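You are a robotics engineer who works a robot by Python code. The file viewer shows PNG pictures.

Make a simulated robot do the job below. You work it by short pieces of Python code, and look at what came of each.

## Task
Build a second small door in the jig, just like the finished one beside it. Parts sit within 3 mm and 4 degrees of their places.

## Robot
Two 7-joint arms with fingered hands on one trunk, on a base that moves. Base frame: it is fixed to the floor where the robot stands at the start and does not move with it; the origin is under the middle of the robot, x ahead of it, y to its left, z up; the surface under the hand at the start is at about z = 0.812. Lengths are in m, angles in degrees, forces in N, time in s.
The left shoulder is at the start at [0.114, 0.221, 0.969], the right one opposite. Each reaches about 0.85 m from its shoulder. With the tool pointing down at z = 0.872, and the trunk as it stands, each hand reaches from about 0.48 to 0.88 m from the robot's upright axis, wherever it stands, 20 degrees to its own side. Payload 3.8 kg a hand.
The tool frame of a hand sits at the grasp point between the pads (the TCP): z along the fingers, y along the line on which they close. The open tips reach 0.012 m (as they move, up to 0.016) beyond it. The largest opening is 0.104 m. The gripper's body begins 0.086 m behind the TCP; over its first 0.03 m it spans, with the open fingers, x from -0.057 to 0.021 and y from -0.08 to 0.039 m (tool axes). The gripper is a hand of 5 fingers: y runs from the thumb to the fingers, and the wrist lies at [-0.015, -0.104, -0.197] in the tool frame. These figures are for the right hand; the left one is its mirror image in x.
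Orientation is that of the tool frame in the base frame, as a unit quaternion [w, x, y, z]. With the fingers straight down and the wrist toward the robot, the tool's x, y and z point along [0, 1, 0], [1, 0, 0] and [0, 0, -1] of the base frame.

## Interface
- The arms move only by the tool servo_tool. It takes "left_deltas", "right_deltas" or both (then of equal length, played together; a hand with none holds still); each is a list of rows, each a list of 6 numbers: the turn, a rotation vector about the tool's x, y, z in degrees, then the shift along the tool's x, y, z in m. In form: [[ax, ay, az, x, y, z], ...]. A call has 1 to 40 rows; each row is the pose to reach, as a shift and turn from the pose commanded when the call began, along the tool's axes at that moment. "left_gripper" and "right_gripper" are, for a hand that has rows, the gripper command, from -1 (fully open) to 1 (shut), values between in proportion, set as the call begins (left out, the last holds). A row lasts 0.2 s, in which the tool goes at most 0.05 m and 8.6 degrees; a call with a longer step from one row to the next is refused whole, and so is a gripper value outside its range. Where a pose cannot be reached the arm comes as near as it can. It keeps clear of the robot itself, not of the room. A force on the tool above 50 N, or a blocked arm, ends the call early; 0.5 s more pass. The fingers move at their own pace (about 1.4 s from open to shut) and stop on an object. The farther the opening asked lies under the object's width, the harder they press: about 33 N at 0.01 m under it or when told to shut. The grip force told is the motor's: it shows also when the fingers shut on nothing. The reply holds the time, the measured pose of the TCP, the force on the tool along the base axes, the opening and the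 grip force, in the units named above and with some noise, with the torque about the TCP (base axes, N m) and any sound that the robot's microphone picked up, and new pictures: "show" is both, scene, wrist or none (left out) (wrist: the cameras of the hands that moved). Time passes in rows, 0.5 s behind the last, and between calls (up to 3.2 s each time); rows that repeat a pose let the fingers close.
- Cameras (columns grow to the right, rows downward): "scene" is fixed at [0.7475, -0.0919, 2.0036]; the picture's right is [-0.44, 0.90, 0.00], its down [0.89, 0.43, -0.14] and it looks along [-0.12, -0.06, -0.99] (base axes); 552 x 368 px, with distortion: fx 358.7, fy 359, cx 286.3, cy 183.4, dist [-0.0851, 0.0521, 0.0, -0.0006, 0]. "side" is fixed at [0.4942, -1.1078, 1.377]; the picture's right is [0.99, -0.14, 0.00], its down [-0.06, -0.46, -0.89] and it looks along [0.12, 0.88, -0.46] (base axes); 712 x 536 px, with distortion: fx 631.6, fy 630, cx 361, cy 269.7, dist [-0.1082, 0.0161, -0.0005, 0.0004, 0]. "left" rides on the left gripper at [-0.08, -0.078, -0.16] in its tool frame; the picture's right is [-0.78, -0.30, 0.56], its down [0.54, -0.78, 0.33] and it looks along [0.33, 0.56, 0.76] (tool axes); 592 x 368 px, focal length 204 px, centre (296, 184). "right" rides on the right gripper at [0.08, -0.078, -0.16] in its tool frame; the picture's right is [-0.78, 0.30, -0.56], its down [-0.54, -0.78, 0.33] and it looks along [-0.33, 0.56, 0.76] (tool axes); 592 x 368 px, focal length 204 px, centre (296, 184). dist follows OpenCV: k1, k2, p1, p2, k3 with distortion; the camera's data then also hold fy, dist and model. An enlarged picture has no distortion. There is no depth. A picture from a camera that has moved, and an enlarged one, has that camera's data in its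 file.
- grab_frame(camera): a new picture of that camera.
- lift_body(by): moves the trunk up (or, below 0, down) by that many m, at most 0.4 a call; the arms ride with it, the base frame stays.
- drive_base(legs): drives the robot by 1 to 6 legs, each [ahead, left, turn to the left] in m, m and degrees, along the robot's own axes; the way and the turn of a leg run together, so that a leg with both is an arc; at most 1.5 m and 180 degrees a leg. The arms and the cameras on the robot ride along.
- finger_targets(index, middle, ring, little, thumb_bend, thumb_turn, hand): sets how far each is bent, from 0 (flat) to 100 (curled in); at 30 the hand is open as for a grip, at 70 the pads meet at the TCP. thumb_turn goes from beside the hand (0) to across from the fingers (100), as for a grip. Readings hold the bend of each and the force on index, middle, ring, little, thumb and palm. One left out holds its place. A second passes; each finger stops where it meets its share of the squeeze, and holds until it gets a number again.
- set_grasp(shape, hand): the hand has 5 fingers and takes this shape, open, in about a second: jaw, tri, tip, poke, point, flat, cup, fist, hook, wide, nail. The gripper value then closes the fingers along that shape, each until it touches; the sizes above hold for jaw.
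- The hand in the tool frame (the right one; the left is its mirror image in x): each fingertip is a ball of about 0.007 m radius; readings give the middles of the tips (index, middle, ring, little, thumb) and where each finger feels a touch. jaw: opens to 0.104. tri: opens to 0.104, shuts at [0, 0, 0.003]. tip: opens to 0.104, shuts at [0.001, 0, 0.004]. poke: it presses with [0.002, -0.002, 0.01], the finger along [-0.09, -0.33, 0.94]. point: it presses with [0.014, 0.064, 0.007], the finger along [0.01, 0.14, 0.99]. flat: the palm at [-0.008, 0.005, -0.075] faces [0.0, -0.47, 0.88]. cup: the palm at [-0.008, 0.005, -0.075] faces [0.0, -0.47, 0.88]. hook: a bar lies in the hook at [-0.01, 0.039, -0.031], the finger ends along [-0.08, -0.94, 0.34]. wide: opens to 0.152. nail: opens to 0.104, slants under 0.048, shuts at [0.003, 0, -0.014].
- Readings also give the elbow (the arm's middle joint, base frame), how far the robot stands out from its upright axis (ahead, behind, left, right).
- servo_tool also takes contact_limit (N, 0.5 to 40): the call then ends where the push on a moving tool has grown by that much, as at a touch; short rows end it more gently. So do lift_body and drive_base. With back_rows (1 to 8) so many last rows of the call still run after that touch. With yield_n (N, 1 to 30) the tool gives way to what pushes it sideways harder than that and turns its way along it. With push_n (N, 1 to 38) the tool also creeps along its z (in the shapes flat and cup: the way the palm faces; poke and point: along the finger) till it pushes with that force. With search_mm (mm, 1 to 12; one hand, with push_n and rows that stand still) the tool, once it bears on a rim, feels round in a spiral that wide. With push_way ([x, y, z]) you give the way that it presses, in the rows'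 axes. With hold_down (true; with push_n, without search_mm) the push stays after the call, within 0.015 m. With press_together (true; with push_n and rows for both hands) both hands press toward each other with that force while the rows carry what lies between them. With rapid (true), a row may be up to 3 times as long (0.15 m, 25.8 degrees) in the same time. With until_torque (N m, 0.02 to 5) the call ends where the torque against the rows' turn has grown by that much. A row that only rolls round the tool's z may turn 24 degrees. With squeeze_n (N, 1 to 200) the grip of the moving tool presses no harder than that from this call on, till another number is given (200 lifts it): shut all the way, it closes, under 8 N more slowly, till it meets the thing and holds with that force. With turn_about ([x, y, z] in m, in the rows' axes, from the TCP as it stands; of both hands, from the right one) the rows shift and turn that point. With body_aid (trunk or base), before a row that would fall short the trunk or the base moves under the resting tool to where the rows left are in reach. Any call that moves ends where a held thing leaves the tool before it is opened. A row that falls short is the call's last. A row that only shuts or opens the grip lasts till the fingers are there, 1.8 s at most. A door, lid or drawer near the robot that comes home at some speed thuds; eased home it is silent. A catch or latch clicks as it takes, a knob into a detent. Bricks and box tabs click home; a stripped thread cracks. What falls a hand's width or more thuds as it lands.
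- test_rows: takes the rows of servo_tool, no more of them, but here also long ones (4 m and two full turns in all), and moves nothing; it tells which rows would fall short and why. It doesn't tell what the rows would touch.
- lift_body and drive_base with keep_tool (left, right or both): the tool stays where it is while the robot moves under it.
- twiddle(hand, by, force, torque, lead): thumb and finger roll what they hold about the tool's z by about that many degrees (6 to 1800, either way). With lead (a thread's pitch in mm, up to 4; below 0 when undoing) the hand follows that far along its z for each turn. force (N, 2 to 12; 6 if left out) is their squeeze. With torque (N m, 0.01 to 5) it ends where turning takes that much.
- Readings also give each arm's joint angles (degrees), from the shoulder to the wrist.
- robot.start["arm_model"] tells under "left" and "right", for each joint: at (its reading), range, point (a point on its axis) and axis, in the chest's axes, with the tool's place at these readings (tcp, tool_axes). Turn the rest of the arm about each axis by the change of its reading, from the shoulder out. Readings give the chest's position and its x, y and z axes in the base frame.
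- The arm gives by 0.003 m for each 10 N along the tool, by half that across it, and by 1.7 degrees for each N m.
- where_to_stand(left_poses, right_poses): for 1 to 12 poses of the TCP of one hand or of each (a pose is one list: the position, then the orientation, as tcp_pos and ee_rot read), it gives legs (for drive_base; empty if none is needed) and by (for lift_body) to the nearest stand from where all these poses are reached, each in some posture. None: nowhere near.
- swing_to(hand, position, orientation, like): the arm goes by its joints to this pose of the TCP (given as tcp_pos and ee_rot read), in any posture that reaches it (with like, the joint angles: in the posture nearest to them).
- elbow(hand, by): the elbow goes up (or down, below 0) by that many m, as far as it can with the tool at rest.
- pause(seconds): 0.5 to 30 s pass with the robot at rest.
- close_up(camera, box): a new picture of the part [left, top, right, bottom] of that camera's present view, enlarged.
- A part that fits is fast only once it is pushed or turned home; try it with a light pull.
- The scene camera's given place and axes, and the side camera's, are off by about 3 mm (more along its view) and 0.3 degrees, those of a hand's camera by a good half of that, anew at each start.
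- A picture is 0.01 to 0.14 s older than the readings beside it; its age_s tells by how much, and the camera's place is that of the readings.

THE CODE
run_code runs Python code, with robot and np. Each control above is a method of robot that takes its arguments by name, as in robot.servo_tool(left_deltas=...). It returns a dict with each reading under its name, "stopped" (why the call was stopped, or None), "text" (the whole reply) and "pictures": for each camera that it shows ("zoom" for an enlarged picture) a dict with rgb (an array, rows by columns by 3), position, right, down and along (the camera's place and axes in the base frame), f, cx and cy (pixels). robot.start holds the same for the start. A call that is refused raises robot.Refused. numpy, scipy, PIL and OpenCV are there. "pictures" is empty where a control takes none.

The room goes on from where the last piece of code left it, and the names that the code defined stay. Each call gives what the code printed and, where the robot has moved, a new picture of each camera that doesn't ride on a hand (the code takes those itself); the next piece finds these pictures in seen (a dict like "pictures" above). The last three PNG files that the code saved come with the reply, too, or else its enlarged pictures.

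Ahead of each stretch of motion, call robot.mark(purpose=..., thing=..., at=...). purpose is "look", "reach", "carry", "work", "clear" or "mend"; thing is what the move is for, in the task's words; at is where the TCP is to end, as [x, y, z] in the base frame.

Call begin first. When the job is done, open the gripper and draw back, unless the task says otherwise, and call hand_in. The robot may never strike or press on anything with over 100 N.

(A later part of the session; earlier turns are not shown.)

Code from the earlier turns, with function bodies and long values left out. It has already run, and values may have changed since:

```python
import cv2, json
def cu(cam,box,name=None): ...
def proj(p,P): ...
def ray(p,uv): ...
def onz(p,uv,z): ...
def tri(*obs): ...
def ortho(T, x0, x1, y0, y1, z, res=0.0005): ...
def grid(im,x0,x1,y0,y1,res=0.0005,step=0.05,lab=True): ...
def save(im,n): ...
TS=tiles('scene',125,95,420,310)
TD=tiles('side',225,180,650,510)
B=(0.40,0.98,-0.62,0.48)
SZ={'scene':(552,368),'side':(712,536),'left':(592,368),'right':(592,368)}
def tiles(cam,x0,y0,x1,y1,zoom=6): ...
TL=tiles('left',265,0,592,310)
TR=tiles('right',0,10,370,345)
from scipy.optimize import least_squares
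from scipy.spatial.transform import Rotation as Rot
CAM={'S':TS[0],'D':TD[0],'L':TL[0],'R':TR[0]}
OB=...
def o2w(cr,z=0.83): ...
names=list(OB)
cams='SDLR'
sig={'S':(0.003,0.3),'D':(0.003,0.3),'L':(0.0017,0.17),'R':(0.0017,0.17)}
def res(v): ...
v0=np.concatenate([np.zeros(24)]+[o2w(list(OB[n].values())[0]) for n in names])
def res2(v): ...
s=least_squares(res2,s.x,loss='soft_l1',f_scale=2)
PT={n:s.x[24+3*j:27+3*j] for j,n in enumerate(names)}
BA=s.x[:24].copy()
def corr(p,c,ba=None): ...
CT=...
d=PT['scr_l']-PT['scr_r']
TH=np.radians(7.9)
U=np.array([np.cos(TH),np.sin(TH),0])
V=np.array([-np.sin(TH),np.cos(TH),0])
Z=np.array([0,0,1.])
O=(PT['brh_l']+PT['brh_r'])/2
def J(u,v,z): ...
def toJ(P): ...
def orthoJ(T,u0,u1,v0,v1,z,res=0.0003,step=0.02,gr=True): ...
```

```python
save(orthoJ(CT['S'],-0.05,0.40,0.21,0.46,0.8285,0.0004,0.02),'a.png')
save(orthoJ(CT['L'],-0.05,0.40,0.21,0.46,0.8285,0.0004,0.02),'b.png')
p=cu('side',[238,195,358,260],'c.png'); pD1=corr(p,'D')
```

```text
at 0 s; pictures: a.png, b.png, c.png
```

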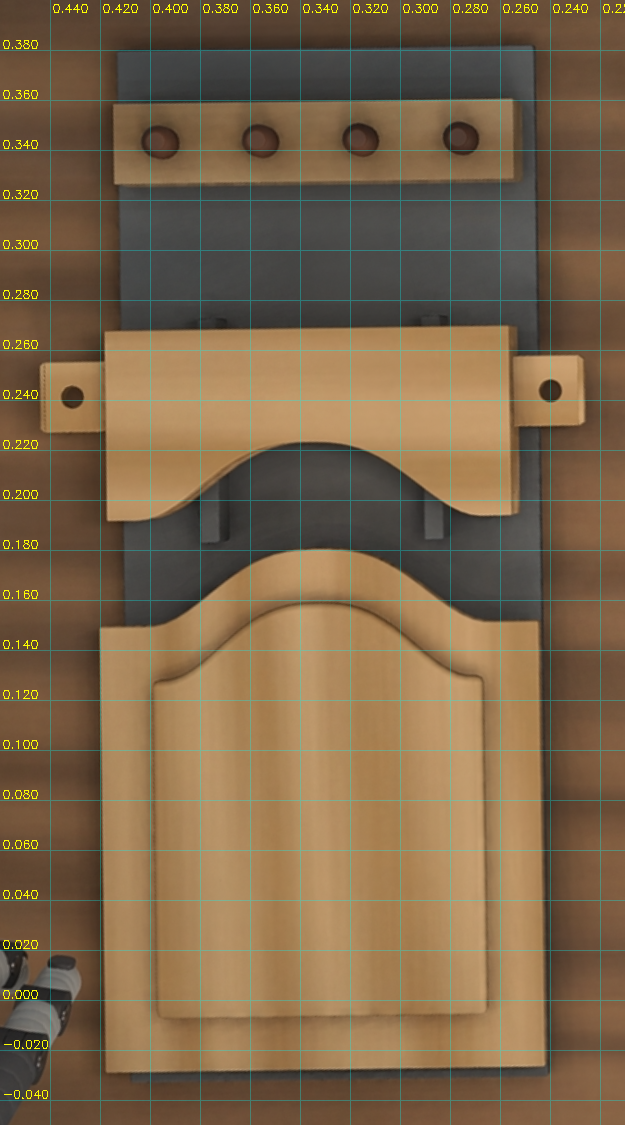

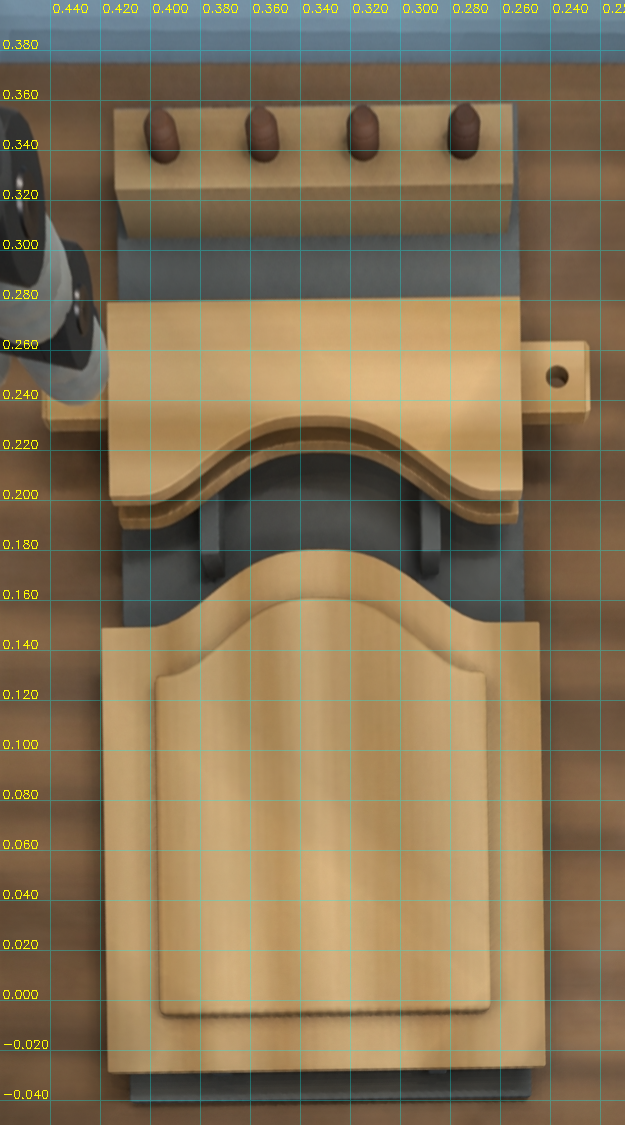

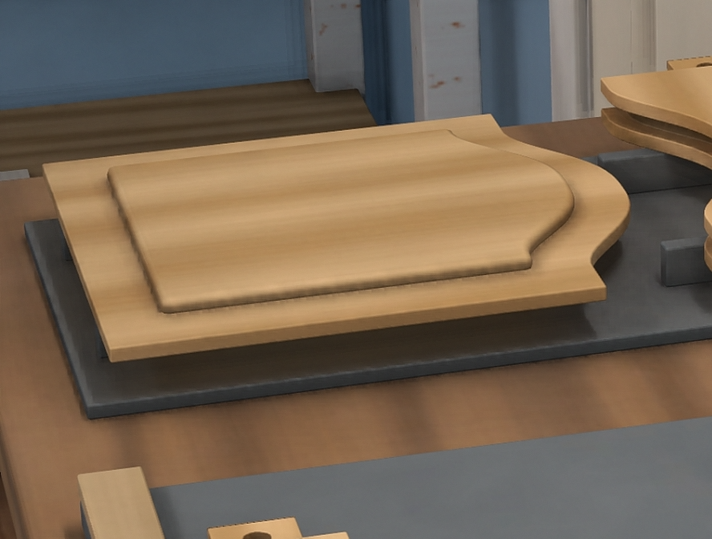

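```python
def orthoP(T,P0,ex,ey,a0,a1,b0,b1,res=0.0001,step=0.005,gr=True):
    # picture right = ex (a), picture up = ey (b)
    As=np.arange(a0,a1,res);Bs=np.arange(b1,b0,-res)
    Bb,Aa=np.meshgrid(Bs,As,indexing='ij');P=P0+Aa[...,None]*ex+Bb[...,None]*ey
    out=np.zeros(Aa.shape+(3,),np.float32); ws=np.zeros(Aa.shape,np.float32)
    for p in T:
        uv=proj(p,P).astype(np.float32); H,W=p['rgb'].shape[:2]
        w=np.clip(np.minimum(np.minimum(uv[...,0],W-1-uv[...,0]),np.minimum(uv[...,1],H-1-uv[...,1])),0,30)
        w=w*(((P-p['position'])@p['along'])>0)
        if w.max()<=0: continue
        out+=cv2.remap(p['rgb'],uv[...,0],uv[...,1],cv2.INTER_CUBIC)*w[...,None]; ws+=w
    im=np.clip(out/np.maximum(ws,1e-6)[...,None],0,255).astype(np.uint8)
    if not gr: return im
    ov=im.copy()
    for a in np.arange(np.ceil(a0/step-1e-6)*step,a1,step):
        c=int(round((a-a0)/res));cv2.line(ov,(c,0),(c,im.shape[0]),(0,255,255),1)
        for I in(im,ov):cv2.putText(I,'%.0f'%(a*1000),(c+2,12),0,0.4,(255,255,0),1)
    for b in np.arange(np.ceil(b0/step-1e-6)*step,b1,step):
        r=int(round((b1-b)/res));cv2.line(ov,(0,r),(im.shape[1],r),(0,255,255),1)
        for I in(im,ov):cv2.putText(I,'%.0f'%(b*1000),(2,r-2),0,0.4,(255,255,0),1)
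    return cv2.addWeighted(im,0.75,ov,0.25,0)
def vstack(L):
    W=max(i.shape[1] for i in L); return np.vstack([np.pad(i,((0,4),(0,W-i.shape[1]),(0,0))) for i in L])
def hstack(L):
    H=max(i.shape[0] for i in L); return np.hstack([np.pad(i,((0,H-i.shape[0]),(0,4),(0,0))) for i in L])
i1=orthoP(CT['D'],J(0,-0.080,0),U,Z,-0.055,0.065,0.80,0.84)
i2=orthoP(CT['D'],J(0,0.2535,0),U,Z,0.17,0.29,0.805,0.85)
save(vstack([i1,i2]),'a.png')
i3=orthoP(CT['D'],J(0,-0.1075,0),U,Z,0.34,0.40,0.79,0.83)
i4=orthoP(CT['D'],J(0,0.2445,0),U,Z,0.11,0.17,0.80,0.84)
i5=orthoP(CT['D'],J(0,0.2755,0),U,Z,0.315,0.375,0.81,0.85)
i6=orthoP(CT['D'],J(0,-0.045,0),U,Z,0.05,0.11,0.80,0.84)
save(vstack([hstack([i3,i4]),hstack([i5,i6])]),'b.png')
save(vstack([orthoP(CT['R'],J(0,0,0.8256),-V,U,-0.125,0.125,-0.055,0.04,0.0002,0.01),orthoP(CT['D'],J(0,0,0.8256),-V,U,-0.125,0.125,-0.055,0.04,0.0002,0.01)]),'c.png')
```

```text
at 0 s; pictures: a.png, b.png, c.png
```

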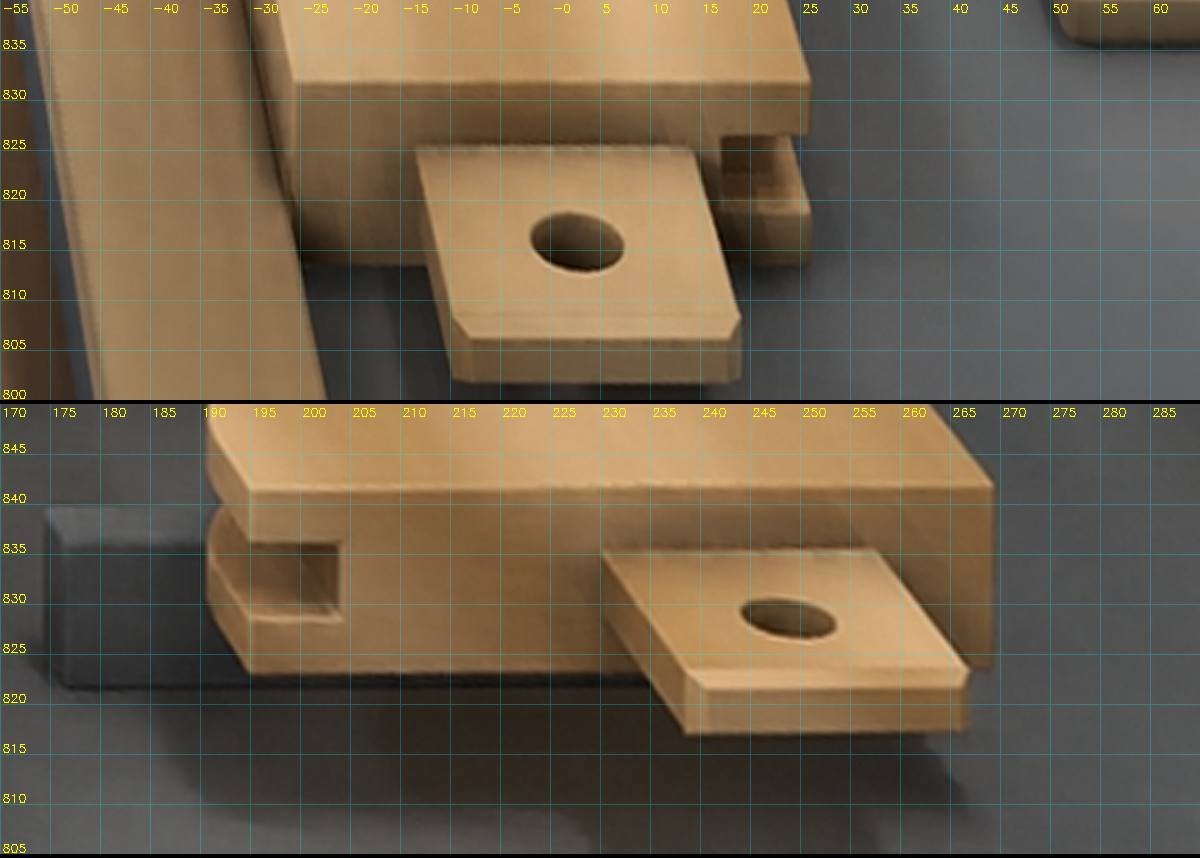

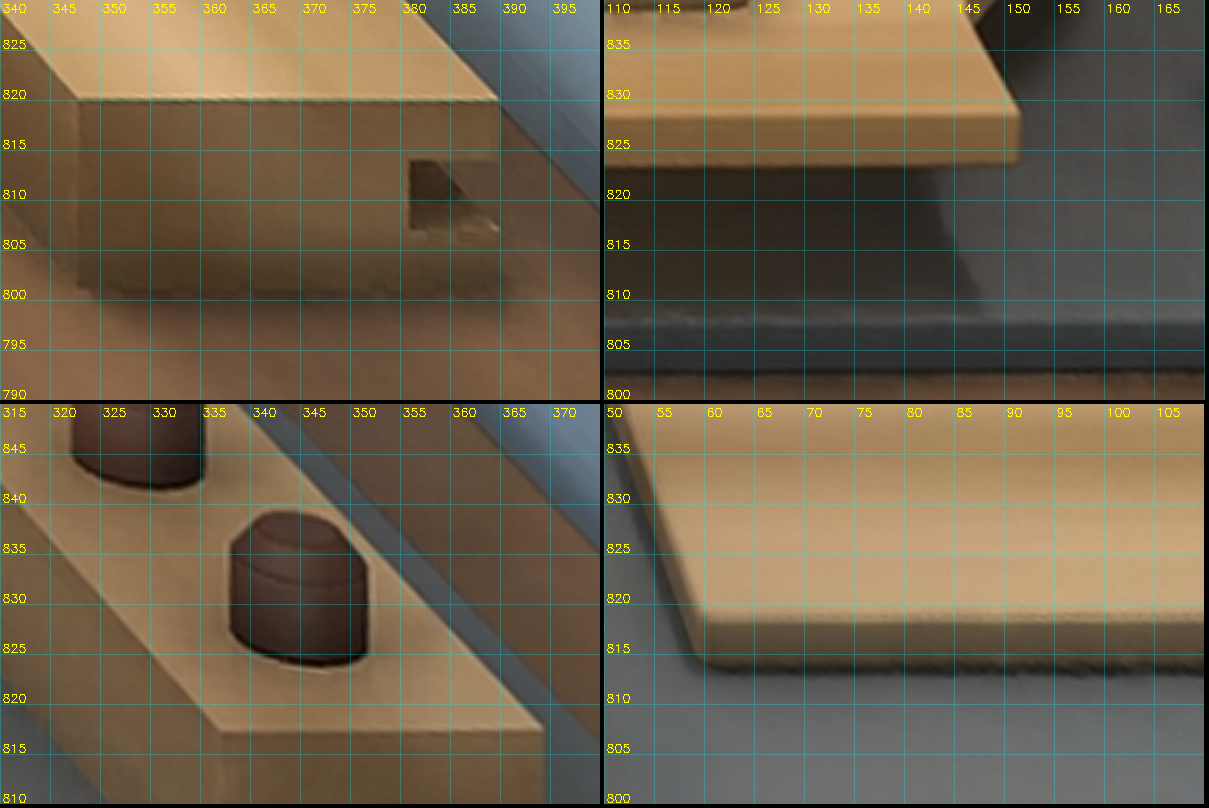

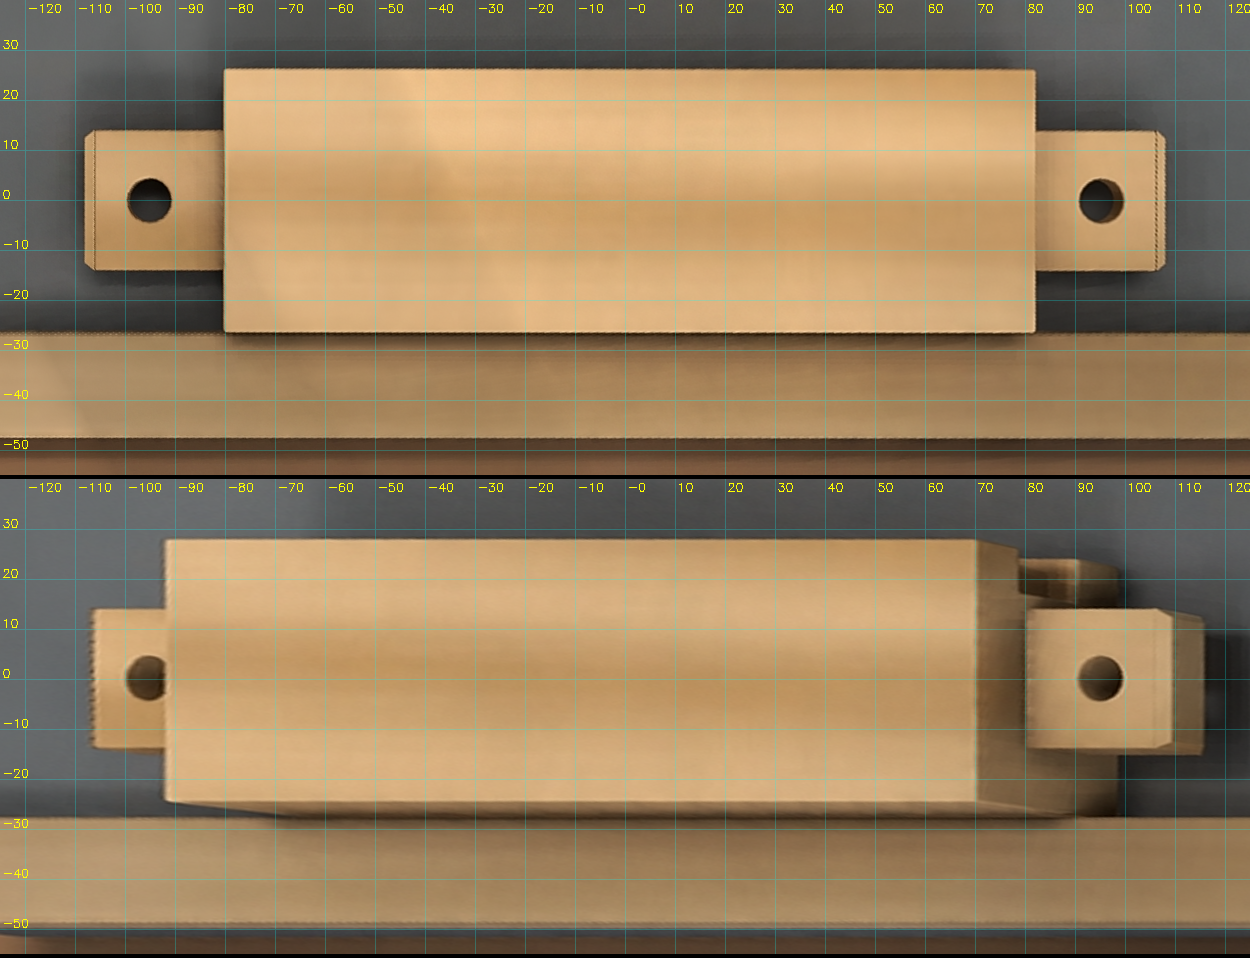

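```python
S0=corr(robot.start['pictures']['scene'],'S');D0=corr(robot.start['pictures']['side'],'D')
X,e=tri((S0,(108,148)),(D0,(563,315)));print('shelf',toJ(X),e)
print('shelf back',toJ(onz(S0,(82,230),X[2])))
a=corr(cu('scene',[335,315,427,368],'a.png'),'S')
b=corr(cu('side',[400,0,520,90],'b.png'),'D')
c=corr(cu('side',[240,20,400,140],'c.png'),'D')
AM=robot.start['arm_model']
def fk(h,q,chest):
    m=AM[h];R=np.eye(3);t=np.zeros(3);pts=[]
    for i in range(7):
        ax=np.array(m['axis'][i]);ax=ax/np.linalg.norm(ax);p=np.array(m['point'][i])
        pts.append(R@p+t)
        Ri=Rot.from_rotvec(ax*np.radians(q[i]-m['at'][i])).as_matrix()
        t=t+R@(p-Ri@p);R=R@Ri
    cp,cR=chest
    return cp+cR@(R@np.array(m['tcp'])+t), cR@R@np.array(m['tool_axes']).T, [cp+cR@p for p in pts]
def chest_of(r): return np.array(r['chest position']),np.array(r['chest axes']).T
st=robot.start
for h in('left','right'):
    p,R,pts=fk(h,st[h+'_joint angles'],chest_of(st));print(p,st[h+'_tcp_pos'],'\n',R,np.array(pts),st[h+'_elbow'])
```

```text
shelf [ 0.1841 -0.503   1.0579] [0.0009963997534226982, 0.0009963997534229712]
shelf back [ 0.4137 -0.4861  1.0579]
[0.4521 0.2075 1.0631] [0.452, 0.2079, 1.062] 
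 [[-0.0006  0.9999 -0.002 ]
 [ 1.      0.0006 -0.0004]
 [-0.0004 -0.002  -0.9999]] [[0.1147 0.1525 0.9694]
 [0.1148 0.2215 0.9695]
 [0.1608 0.2949 0.9823]
 [0.2813 0.4539 1.0358]
 [0.3161 0.3909 1.1178]
 [0.3481 0.2225 1.2605]
 [0.381  0.2225 1.2165]] [0.2791, 0.4561, 1.0357]
[ 0.5744 -0.1751  1.1344] [0.5747, -0.1767, 1.1327] 
 [[-0.0003  1.      0.0002]
 [ 1.      0.0002 -0.0012]
 [-0.0013  0.0002 -1.    ]] [[ 0.1147 -0.1517  0.9694]
 [ 0.1147 -0.2207  0.9694]
 [ 0.1831 -0.2688  0.9957]
 [ 0.3483 -0.3614  1.0781]
 [ 0.4022 -0.3193  1.163 ]
 [ 0.47   -0.1899  1.3316]
 [ 0.503  -0.1899  1.2877]] [0.3494, -0.3612, 1.0773]
at 0 s; pictures: a.png, b.png, c.png
```

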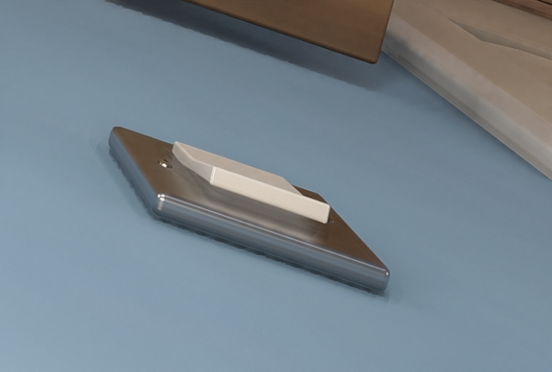

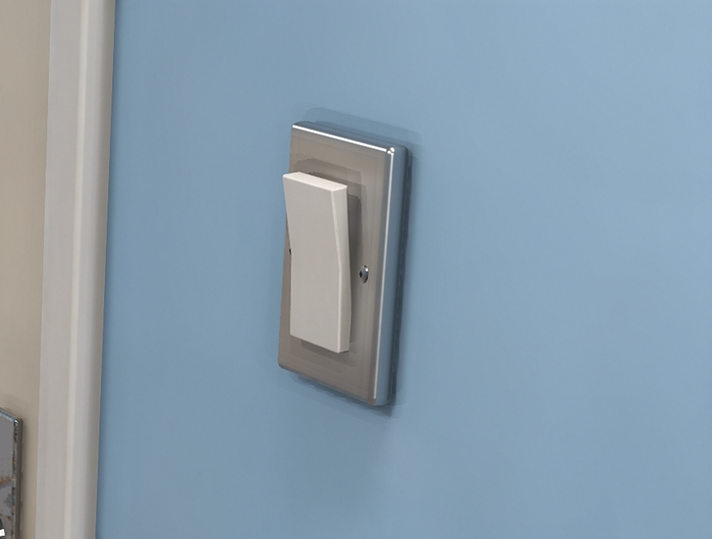

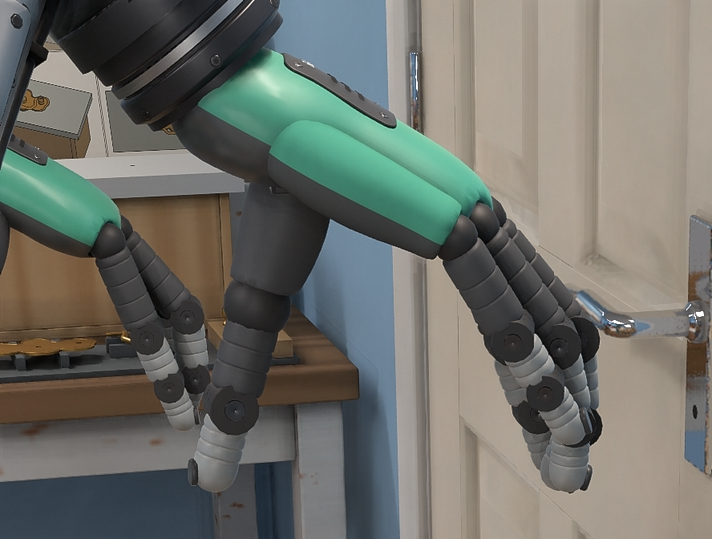

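```python
for pa,pb in[((157,219),(407,148)),((166,163),(364,274)),((213,167),(347,185))]:
    X,e=tri((a,pa),(b,pb));print(toJ(X),e)
def Rdown(yaw=0,roll=0,pitch=0):
    # tool y along U turned by yaw (deg, ccw); roll about tool y, pitch about tool x
    R0=np.column_stack([V,U,-Z])
    return Rot.from_rotvec(Z*np.radians(yaw)).as_matrix()@R0@Rot.from_rotvec([0,np.radians(roll),0]).as_matrix()@Rot.from_rotvec([np.radians(pitch),0,0]).as_matrix()
def q2R(q): return Rot.from_quat([q[1],q[2],q[3],q[0]]).as_matrix()
def R2q(R): q=Rot.from_matrix(R).as_quat(); return [float(q[3]),float(q[0]),float(q[1]),float(q[2])]
def pose(P,R): return [float(x) for x in P]+R2q(R)
def wts(l=None,r=None):
    kw={}
    if l: kw['left_poses']=[pose(*x) for x in l]
    if r: kw['right_poses']=[pose(*x) for x in r]
    o=robot.where_to_stand(**kw); return o['text']
# roll sign check
print(Rdown(0,15)[:,2])
Lp=[(J(0.06,0.43,0.829),Rdown(0,-15)),(J(0.125,0.1,0.825),Rdown(0,-15))]
Rp=[(J(0.06,0.235,0.829),Rdown(0,15)),(J(0.125,-0.1,0.825),Rdown(0,15))]
print('panel',wts(Lp,Rp))
print('panel pick',wts(Lp[:1],Rp[:1]))
print('panel put',wts(Lp[1:],Rp[1:]))
print('toprail',wts([(J(0.245,0.333,0.835),Rdown()),(J(0.265,0,0.825),Rdown())]))
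print('A left',wts([(J(0.369,0.0375,0.815),Rdown()),(J(0.119,0.134,0.825),Rdown(-90))]))
print('B right',wts(None,[(J(0.36,-0.312,0.815),Rdown(-5)),(J(0.119,-0.134,0.825),Rdown(-90))]))
print('A right',wts(None,[(J(0.369,0.0375,0.815),Rdown()),(J(0.119,-0.134,0.825),Rdown(90))]))
print('B right->left',wts(None,[(J(0.36,-0.312,0.815),Rdown(-5)),(J(0.119,0.134,0.825),Rdown(90))]))
print('pegs',wts([(J(0.344,0.395,0.835),Rdown()),(J(0,-0.095,0.84),Rdown()),(J(0,0.095,0.84),Rdown())]))
```

```text
[0.4251 0.2564 1.236 ] [0.0008099626137247727, 0.0008099626137246426]
[0.4155 0.2657 1.194 ] [0.00012094897852224519, 0.00012094897852209347]
[0.4078 0.2731 1.2227] [0.002287888570806457, 0.002287888570806646]
[-0.0356  0.2564 -0.9659]
panel legs: []
by: 0.0
panel pick legs: []
by: 0.0
panel put legs: []
by: 0.0
toprail legs: [[0.075, -0.075, 0.0], [0.0, 0.0, -15.0]]
by: 0.0
A left legs: [[0.15, -0.225, 0.0]]
by: 0.0
B right legs: [[0.15, -0.15, 0.0], [0.0, 0.0, 15.0]]
by: 0.0
A right legs: [[0.075, 0.0, 0.0], [0.0, 0.0, 30.0]]
by: 0.0
B right->left legs: [[0.15, -0.15, 0.0], [0.0, 0.0, 15.0]]
by: 0.0
pegs legs: [[0.075, 0.0, 0.0], [0.0, 0.0, -15.0]]
by: 0.0
at 0 s; pictures: scene, side
```

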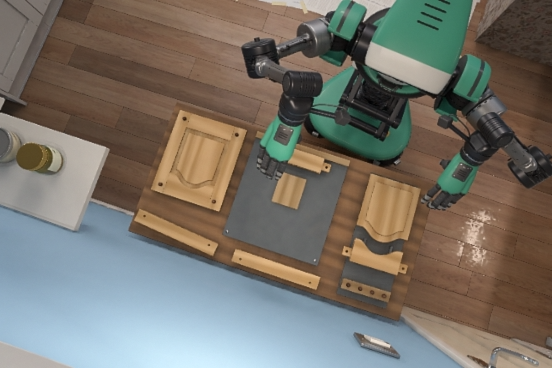

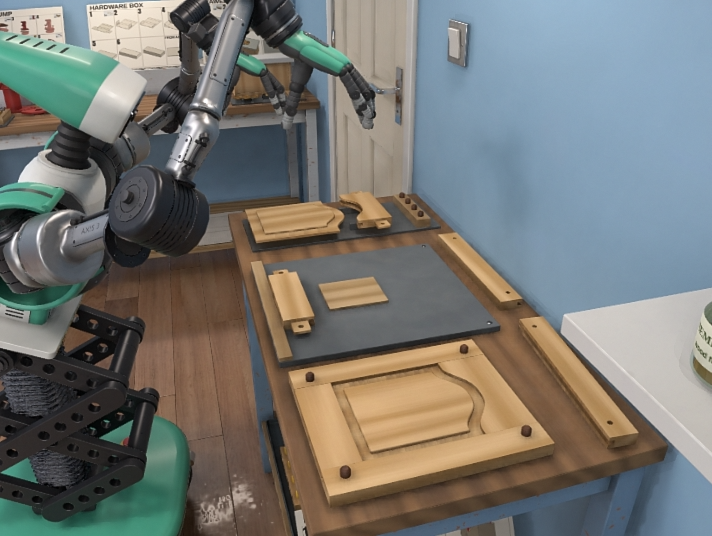

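```python
a=corr(cu('side',[60,280,400,536],'a.png'),'D')
b=corr(cu('scene',[270,50,460,177],'b.png'),'S')
c=corr(cu('left',[380,220,592,368],'c.png'),'L')
qq=np.array(st['left_joint angles'])
for e in(2,10,20,30,40):
    qq[3]=e;p,R,pts=fk('left',qq,chest_of(st));print(e,np.linalg.norm(pts[5]-pts[1]))
print(toJ([0,0,0]))
```

```text
2 0.6209239283791395
10 0.6227862678217392
20 0.6208618027248014
30 0.6142280213906591
40 0.6029359988326065
[-0.4766  0.2269  0.    ]
at 0 s; pictures: a.png, b.png, c.png
```

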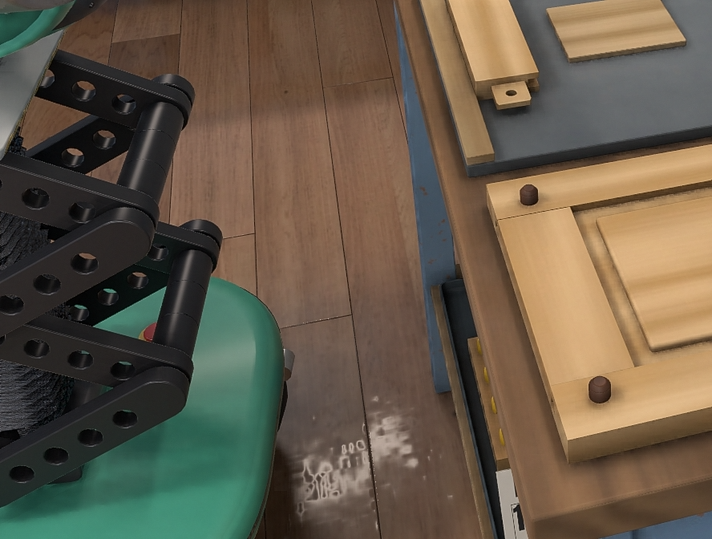

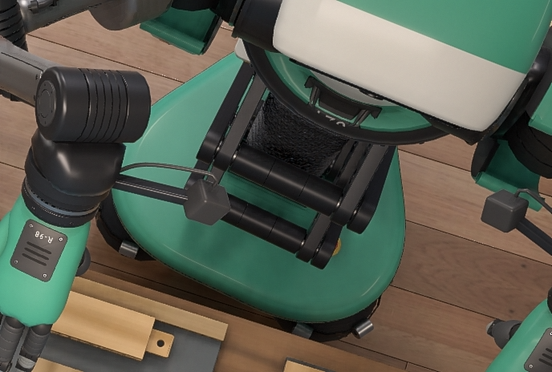

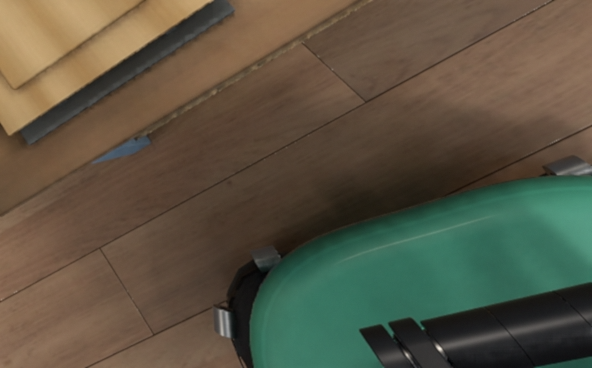

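```python
for pb,pc in[((364,328),(224,322)),((302,329),(265,257)),((128,251),(565,168))]:
    X,e=tri((b,pb),(c,pc));print(X,toJ(X),e)
for pb,pa in[((352,228),(180,85)),((322,262),(208,228))]:
    X,e=tri((b,pb),(a,pa));print('scissor',X,toJ(X),e)
print('leg foot',toJ(onz(a,(437,390),0)),'table near edge',toJ(onz(a,(530,525),0.8)))
def ik(h,P,R,chest,q0,w=0.002,qpref=None):
    lo,hi=np.array(AM[h]['range']).T
    qp=np.array(q0 if qpref is None else qpref,float)
    def f(q):
        p,Rm,_=fk(h,q,chest)
        return np.concatenate([(p-P)*1000,np.degrees(Rot.from_matrix(R.T@Rm).as_rotvec())*3,(q-qp)*w])
    s=least_squares(f,np.clip(q0,lo+0.01,hi-0.01),bounds=(lo,hi),max_nfev=80)
    return s.x,float(np.linalg.norm(s.fun[:6]))
CH0=chest_of(st)
def chest_at(u,v,hd=0,dz=0):
    Rb=Rot.from_rotvec(Z*(TH+np.radians(hd))).as_matrix()
    return J(u,v,dz)+Rb@np.array([0.08,0,0.984]),Rb@CH0[1]
def interp(P0,R0,P1,R1,n):
    w=Rot.from_matrix(R0.T@R1).as_rotvec()
    return [(P0+(P1-P0)*s,R0@Rot.from_rotvec(w*s).as_matrix()) for s in np.linspace(0,1,n+1)[1:]]
def follow(h,poses,chest,q0,verbose=True,n=5):
    q=np.array(q0,float);P,R,_=fk(h,q,chest)
    for nm,P1,R1 in poses:
        worst=0
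        for p,r in interp(P,R,P1,R1,n):
            q,e=ik(h,p,r,chest,q);worst=max(worst,e)
        P,R=P1,R1;pts=fk(h,q,chest)[2]
        if verbose:print(h[0],nm,'err %.1f/%.1f'%(e,worst),np.round(q).astype(int),'elbow',np.round(toJ(pts[3]),2),'sw %.3f'%np.linalg.norm(pts[5]-pts[1]))
    return q
qL=follow('left',[('pick',J(0.06,0.43,0.829),Rdown(0,-15)),('put',J(0.125,0.1,0.825),Rdown(0,-15)),('tr',J(0.243,0.43,0.835),Rdown(0,-15)),('trput',J(0.238,0.1,0.825),Rdown(0,-15))],CH0,st['left_joint angles'])
qR=follow('right',[('pick',J(0.06,0.235,0.829),Rdown(0,15)),('put',J(0.125,-0.1,0.825),Rdown(0,15)),('tr',J(0.243,0.235,0.835),Rdown(0,15)),('trput',J(0.238,-0.1,0.825),Rdown(0,15))],CH0,st['right_joint angles'])
```

```text
[0.1627 0.2714 0.1857] [-0.2781  0.4733  0.1857] [0.0004149837720292178, 0.0004149837720291461]
[0.2155 0.1737 0.1838] [-0.2393  0.3693  0.1838] [0.003986030713714749, 0.003986030713714746]
[ 0.2129 -0.1782  0.1526] [-0.2903  0.0211  0.1526] [0.002104206981665231, 0.0021042069816651714]
scissor [0.1754 0.1107 0.633 ] [-0.2877  0.3124  0.633 ] [0.007261330198267787, 0.007261330198267708]
scissor [0.1688 0.1196 0.4314] [-0.293   0.3221  0.4314] [0.003589870811150494, 0.0035898708111504456]
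leg foot [-0.0458  0.4263  0.    ] table near edge [-0.0665 -0.4779  0.8   ]
l pick err 0.0/0.0 [ 97  94 -66 134  76 -62  58] elbow [-0.28  0.72  0.98] sw 0.299
l put err 0.0/0.0 [106  24 -77 100  52 -83  87] elbow [-0.04  0.48  0.95] sw 0.443
l tr err 0.0/0.0 [101  63 -68  91  74 -65  41] elbow [-0.14  0.65  0.95] sw 0.478
l trput err 0.0/0.0 [110  16 -81  72  58 -70  71] elbow [-0.04  0.44  0.97] sw 0.538
r pick err 0.0/0.0 [  98   22  -69  113 -130   87 -101] elbow [-0.13 -0.13  0.91] sw 0.394
r put err 0.0/0.0 [  89   62  -55  100 -102   67 -149] elbow [-0.28 -0.27  0.92] sw 0.445
r tr err 0.0/0.0 [ 110    6  -77   62 -117   66 -125] elbow [-0.1  -0.05  0.97] sw 0.563
r trput err 0.0/0.0 [ 103   42  -68   66  -99   63 -162] elbow [-0.19 -0.21  0.95] sw 0.552
at 0 s; pictures: none, as the robot has not moved
```

```python
robot.mark(purpose='reach',thing='panel',at=[float(x) for x in J(0.066,0.43,0.829)])
r=robot.set_grasp(shape='tip',hand='left')
r=robot.set_grasp(shape='tip',hand='right')
print(r['text'])
c=corr(cu('side',[240,20,400,140],'c.png'),'D')
```

```text
t: 1.8
left_tcp_pos: [0.452, 0.2079, 1.062]
left_ee_rot: [-0.001, 0.707, 0.707, -0.001]
left_wrist_force: [-1.1, -0.8, -0.5]
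left_moment: [-0.01, -0.02, 0.01]
left_opening: 0.1039
left_finger_force: 0.0
left_shape: tip
left_bend: [30.0, 93.0, 95.0, 96.0, 30.0, 97.0]
left_finger forces: [0.0, 0.0, 0.0, 0.1, 0.0, 0.0]
left_fingertips: [[-0.0009, 0.0583, 0.0022], [0.009, -0.0037, -0.0476], [0.0251, -0.0069, -0.0547], [0.036, -0.0088, -0.0624], [0.0001, -0.0603, 0.0022]]
left_joint angles: [127.2, 56.9, -49.3, 117.6, 89.9, -115.2, 56.6]
left_elbow: [0.2791, 0.4561, 1.0357]
right_tcp_pos: [0.5747, -0.1768, 1.1328]
right_ee_rot: [0.001, 0.707, 0.707, 0.0]
right_wrist_force: [0.0, 0.4, 0.2]
right_moment: [-0.03, -0.01, 0.0]
right_opening: 0.1033
right_finger_force: 0.0
right_shape: tip
right_bend: [31.0, 90.0, 92.0, 92.0, 30.0, 97.0]
right_finger forces: [0.1, 0.1, 0.1, 0.0, 0.0, 0.0]
right_fingertips: [[-0.0002, 0.0586, 0.0027], [-0.0088, -0.0045, -0.0417], [-0.0252, -0.0079, -0.0518], [-0.0354, -0.0088, -0.0555], [0.0, -0.059, 0.0021]]
right_joint angles: [132.6, 33.3, -52.9, 81.7, -109.0, 114.9, -140.2]
right_elbow: [0.3494, -0.3612, 1.0773]
trunk travel left (down, up): [-0.075, 0.381]
robot x, y, heading: [-0.002, 0.0009, 0.1]
stands out: [0.641, 0.317, 0.531, 0.442]
chest position: [0.0778, 0.0004, 0.9839]
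chest axes: [[0.9295, 0.0, -0.3689], [0.0, 1.0, 0.0], [0.3689, 0.0, 0.9295]]
at 2 s; pictures: scene, side, c.png
```

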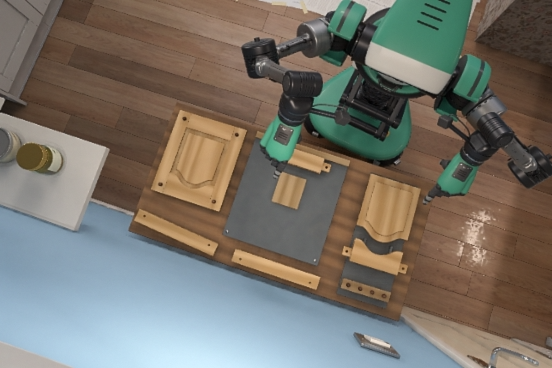

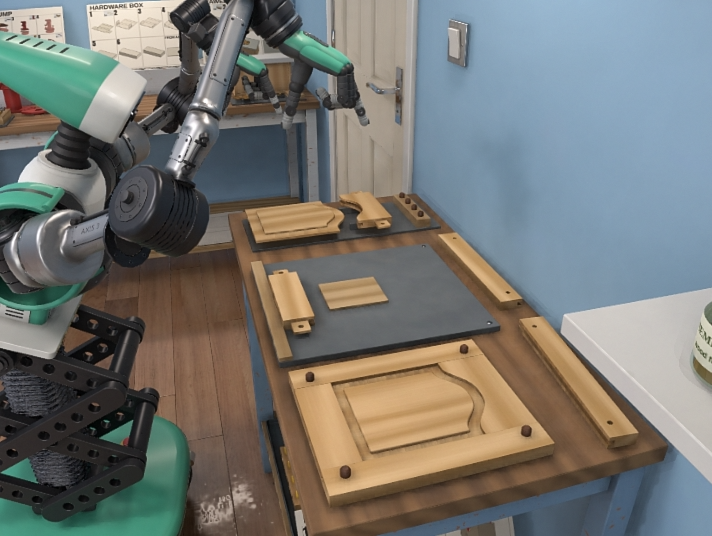

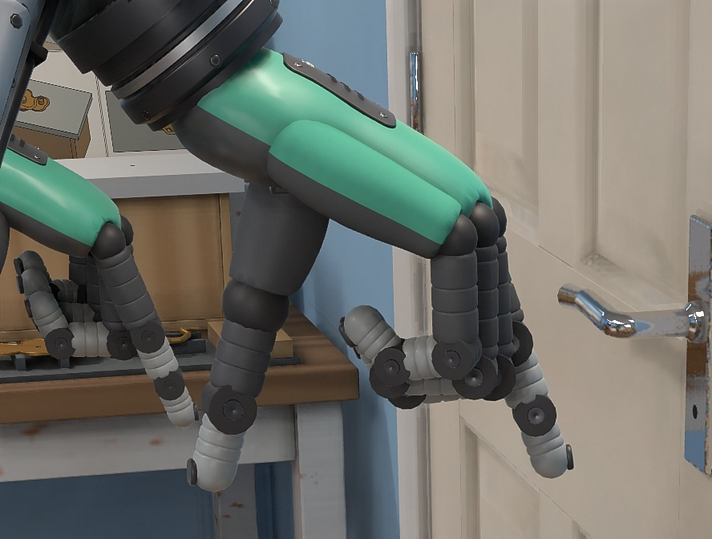

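```python
from scipy.ndimage import gaussian_filter1d
def sample(T,P):
    out=np.zeros(P.shape[:-1]+(3,),np.float32);ws=np.zeros(P.shape[:-1],np.float32)
    for p in T:
        uv=proj(p,P).astype(np.float32);H,W=p['rgb'].shape[:2]
        w=np.clip(np.minimum(np.minimum(uv[...,0],W-1-uv[...,0]),np.minimum(uv[...,1],H-1-uv[...,1])),0,30)
        if w.max()<=0: continue
        out+=cv2.remap(p['rgb'].astype(np.float32),uv[...,0],uv[...,1],cv2.INTER_LINEAR)*w[...,None];ws+=w
    return out/np.maximum(ws,1e-6)[...,None],ws>0
def edge(T,P0,P1,n,rng=0.003,sign=0,sm=3):
    # offset (m) along n of strongest edge; sign +1: brighter toward +n
    s=np.linspace(0,1,40);o=np.arange(-rng,rng+1e-9,0.0001)
    P=P0+(P1-P0)*s[:,None,None]+o[None,:,None]*n
    I,ok=sample(T,P)
    if ok.mean()<0.99: return np.nan
    prof=I[...,0].mean(0)
    g=gaussian_filter1d(prof,sm,order=1,mode='nearest')
    g=g*sign if sign else np.abs(g)
    k=int(np.clip(np.argmax(g),1,len(g)-2));d=(g[k-1]-g[k+1])/(2*(g[k-1]-2*g[k]+g[k+1])+1e-9)
    return o[k]+np.clip(d,-1,1)*0.0001
def eU(T,u,v0,v1,z,sign=0,rng=0.003): return round(1000*(u+edge(T,J(u,v0,z),J(u,v1,z),U,rng,sign)),2)
def eV(T,v,u0,u1,z,sign=0,rng=0.003): return round(1000*(v+edge(T,J(u0,v,z),J(u1,v,z),V,rng,sign)),2)
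z=0.8285
for k in 'SDLR':
    T=CT[k]
    print(k,'left',eV(T,0.418,-0.02,0.0,z,-1),eV(T,0.4195,0.12,0.14,z,-1),'right',eV(T,0.2425,-0.02,0.0,z,1),eV(T,0.2445,0.12,0.14,z,1),
      'bottom',eU(T,-0.0285,0.39,0.41,z,1),eU(T,-0.0265,0.25,0.27,z,1),'shoulder',eU(T,0.149,0.405,0.416,z,-1),eU(T,0.1515,0.248,0.259,z,-1),'top',eU(T,0.180,0.328,0.338,z,-1))
z=0.8318
for k in 'SDLR':
    T=CT[k]
    print(k,'rail far',eU(T,0.026,0.05,0.07,z,-1),eU(T,0.026,-0.07,-0.05,z,-1),'near',eU(T,-0.026,0.05,0.07,z,1),eU(T,-0.026,-0.07,-0.05,z,1),'ends',eV(T,0.08,0.016,0.024,z,-1),eV(T,-0.08,-0.024,-0.016,z,1),'fence',eU(T,-0.027,0.12,0.15,0.821,-1),eU(T,-0.027,-0.15,-0.12,0.821,-1))
LAST=r
CMD={h:(np.array(r[h+'_tcp_pos']),q2R(r[h+'_ee_rot'])) for h in('left','right')}
def meas(h,r=None):
    r=LAST if r is None else r
    return np.array(r[h+'_tcp_pos']),q2R(r[h+'_ee_rot'])
def rows_of(h,poses):
    P0,R0=CMD[h]
    return [[float(x) for x in np.concatenate([np.degrees(Rot.from_matrix(R0.T@R).as_rotvec()),R0.T@(P-P0)])] for P,R in poses]
def path(start,wps,n=None,vmax=0.035,wmax=6.5,blend=0.03,ease=True):
    # polyline through wps with rounded corners, eased at both ends
    pts=[start]+list(wps);P=[start[0]];Rs=[start[1]]
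    for (p0,r0),(p1,r1) in zip(pts[:-1],pts[1:]):
        c=max(np.linalg.norm(p1-p0),np.degrees(Rot.from_matrix(r0.T@r1).magnitude())*vmax/wmax)
        for p,r in interp(p0,r0,p1,r1,max(1,int(np.ceil(c/0.001)))):P.append(p);Rs.append(r)
    P=np.array(P);W=np.array([Rot.from_matrix(start[1].T@r).as_rotvec() for r in Rs]);X=np.hstack([P,W])
    k=int(blend/0.001)
    if k>1 and len(wps)>1:
        k=min(k,len(X)-1);Xp=np.vstack([2*X[0]-X[k:0:-1],X,2*X[-1]-X[-2:-k-2:-1]])
        ker=np.hanning(2*k+1);ker/=ker.sum();X=np.stack([np.convolve(Xp[:,i],ker,'valid') for i in range(6)],1)
    Ltot=(len(X)-1)*0.001
    if n is None: n=max(2,int(np.ceil(Ltot/vmax*(1.25 if ease else 1))))
    t=np.linspace(0,1,n+1)[1:]
    if ease:
        a=0.2;vm=1/(1-a);s=np.where(t<a,vm*t*t/(2*a),np.where(t>1-a,1-vm*(1-t)**2/(2*a),vm*(t-a/2)))
    else:s=t
    idx=s*(len(X)-1);Y=np.stack([np.interp(idx,np.arange(len(X)),X[:,i]) for i in range(6)],1)
    return [(y[:3],start[1]@Rot.from_rotvec(y[3:]).as_matrix()) for y in Y]
def paths(l=None,r=None,n=None,**kw):
    D={h:w for h,w in(('left',l),('right',r)) if w}
    if n is None:n=max(len(path(CMD[h],w,**kw)) for h,w in D.items())
    return {h:path(CMD[h],w,n=n,**kw) for h,w in D.items()}
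def ypr(R):
    # inverse of Rdown
    M=np.column_stack([V,U,-Z]).T@R;a=Rot.from_matrix(M).as_euler('ZYX',degrees=True);return np.array([-a[0],a[1],a[2]])
def brief(r,hs=('left','right')):
    print('t',r['t'],'stopped:',r['stopped'])
    for h in hs:
        P,R=meas(h,r);F=np.array(r[h+'_wrist_force']);M=np.array(r[h+'_moment'])
        print(h[0],'J',np.round(toJ(P)*1000,1),'ypr',np.round(ypr(R),1),'F',np.round([F@U,F@V,F[2]],1),'M',np.round([M@U,M@V,M[2]],2),'open',r[h+'_opening'],'ff',r[h+'_finger forces'],'q',np.round(r[h+'_joint angles']).astype(int),'elb',np.round(toJ(r[h+'_elbow']),2))
    known=set(robot.start.keys())
    ex={k:v for k,v in r.items() if k not in known}
    if ex:print(ex)
def test(D): print(robot.test_rows(**{h+'_deltas':rows_of(h,p) for h,p in D.items()})['text'])
def go(D,sync=False,**kw):
    global LAST
    r=robot.servo_tool(**{h+'_deltas':rows_of(h,p) for h,p in D.items()},**kw);LAST=r
    for h,p in D.items(): CMD[h]=meas(h,r) if (r['stopped'] or sync) else p[-1]
    brief(r,tuple(D));return r
def tips(h,r=None):
    r=LAST if r is None else r
    P,R=meas(h,r);return np.array([toJ(P+R@np.array(t)) for t in r[h+'_fingertips']])*1000
ROLL=13;PY=0.75
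Up=np.cos(np.radians(PY))*U+np.sin(np.radians(PY))*V;Vp=np.cross(Z,Up)
PC=J(0.066,0.3313,0)
preL=(PC+Vp*0.107+Z*0.870,Rdown(PY,-ROLL));preR=(PC-Vp*0.107+Z*0.870,Rdown(PY,ROLL))
D=paths(l=[(PC+Vp*0.107+Z*0.92,preL[1]),preL],r=[(PC-Vp*0.115+Z*0.92,preR[1]),preR]);print(len(D['left']));test(D)
```

```text
S left 418.13 420.04 right 242.37 244.46 bottom -28.65 -26.6 shoulder 149.36 151.65 top 180.48
D left 418.89 420.48 right 242.59 244.32 bottom -28.35 -26.34 shoulder 149.34 151.61 top 180.53
L left 417.34 419.4 right 242.15 244.12 bottom -29.27 -27.31 shoulder 149.16 151.35 top 180.3
R left nan nan right nan 242.48 bottom nan nan shoulder nan 151.57 top 180.47
S rail far 25.98 28.33 near -25.85 -27.17 ends 80.17 -79.92 fence -26.72 -27.02
D rail far 26.13 26.11 near -25.68 -25.73 ends 80.38 -80.03 fence -26.75 -26.72
L rail far 25.95 nan near -25.83 nan ends 80.34 nan fence -26.71 nan
R rail far 26.01 25.9 near -25.99 -26.08 ends 80.12 -80.1 fence -26.72 -26.86
14
every row is in reach
left fingertips at the last pose, as now bent (base frame): [[0.564, 0.291, 0.869], [0.5, 0.302, 0.915], [0.494, 0.318, 0.919], [0.49, 0.33, 0.923], [0.448, 0.274, 0.869]]
right fingertips at the last pose, as now bent (base frame): [[0.595, 0.083, 0.869], [0.537, 0.055, 0.91], [0.536, 0.037, 0.916], [0.536, 0.026, 0.918], [0.48, 0.066, 0.87]]
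at 2 s; pictures: scene, side
```

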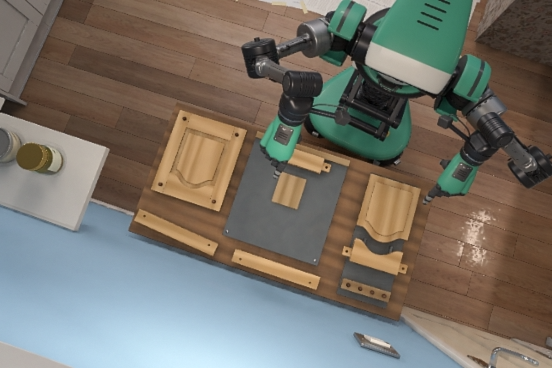

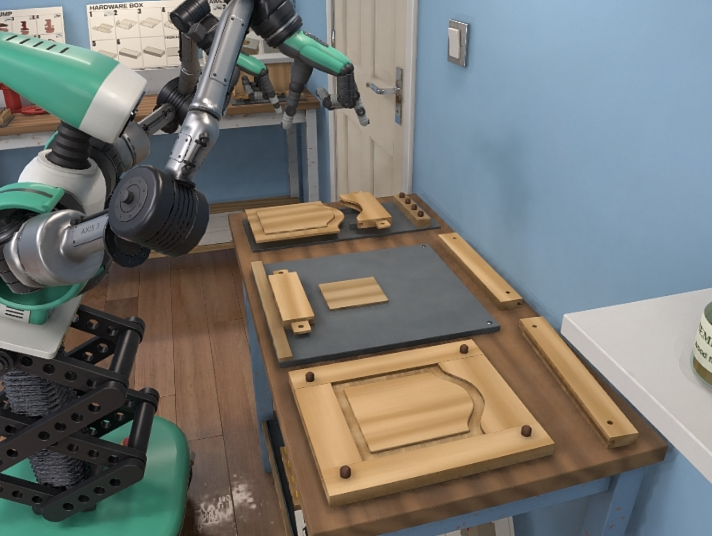

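```python
PC=J(0.066,0.3313,0)
RL=Rdown(PY,-ROLL);RR=Rdown(PY,ROLL)
D=paths(l=[(PC+Vp*0.107+Z*0.90,RL),(PC+Vp*0.107+Z*0.829,RL)],r=[(PC-Vp*0.115+Z*0.91,RR),(PC-Vp*0.107+Z*0.829,RR)],n=18)
robot.mark(purpose='reach',thing='panel',at=[float(x) for x in D['left'][-1][0]])
r=go(D)
print(tips('left')[[0,4]],tips('right')[[0,4]],r['chest position'])
c=corr(cu('side',[228,170,368,275],'c.png'),'D')
l=robot.grab_frame(camera='left')['pictures']['left'];rr=robot.grab_frame(camera='right')['pictures']['right']
save(cv2.resize(np.hstack([l['rgb'],rr['rgb']]),None,fx=1.3,fy=1.3),'a.png')
```

```text
t 5.8 stopped: None
l J [ 64.4 435.7 829.4] ypr [  0.7 -13.1   0.1] F [-0.1  0.1 -1.4] M [-0.01 -0.02  0.  ] open 0.1039 ff [0.1, 0.0, 0.0, 0.0, 0.0, 0.1] q [ 94  93 -63 133  75 -64  58] elb [-0.28  0.72  0.98]
r J [ 65.2 227.2 827.5] ypr [ 0.7 13.   0.2] F [-0.2 -0.2  0.3] M [-0.01 -0.01  0.  ] open 0.1041 ff [0.0, 0.0, 0.0, 0.0, 0.0, 0.1] q [ 113   26  -83  112 -120   77  -96] elb [-0.13 -0.15  0.98]
{"left joints allow a turn about the tool's z of": [210.0, -120.0], "right joints allow a turn about the tool's z of": [330.0, -50.0]}
[[122.6968 434.9774 827.3742]
 [  4.0933 434.5802 827.3247]] [[123.5205 228.5769 825.2378]
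 [  5.4224 227.7604 825.6082]] [0.0778, 0.0005, 0.9839]
at 6 s; pictures: scene, side, c.png, a.png
```

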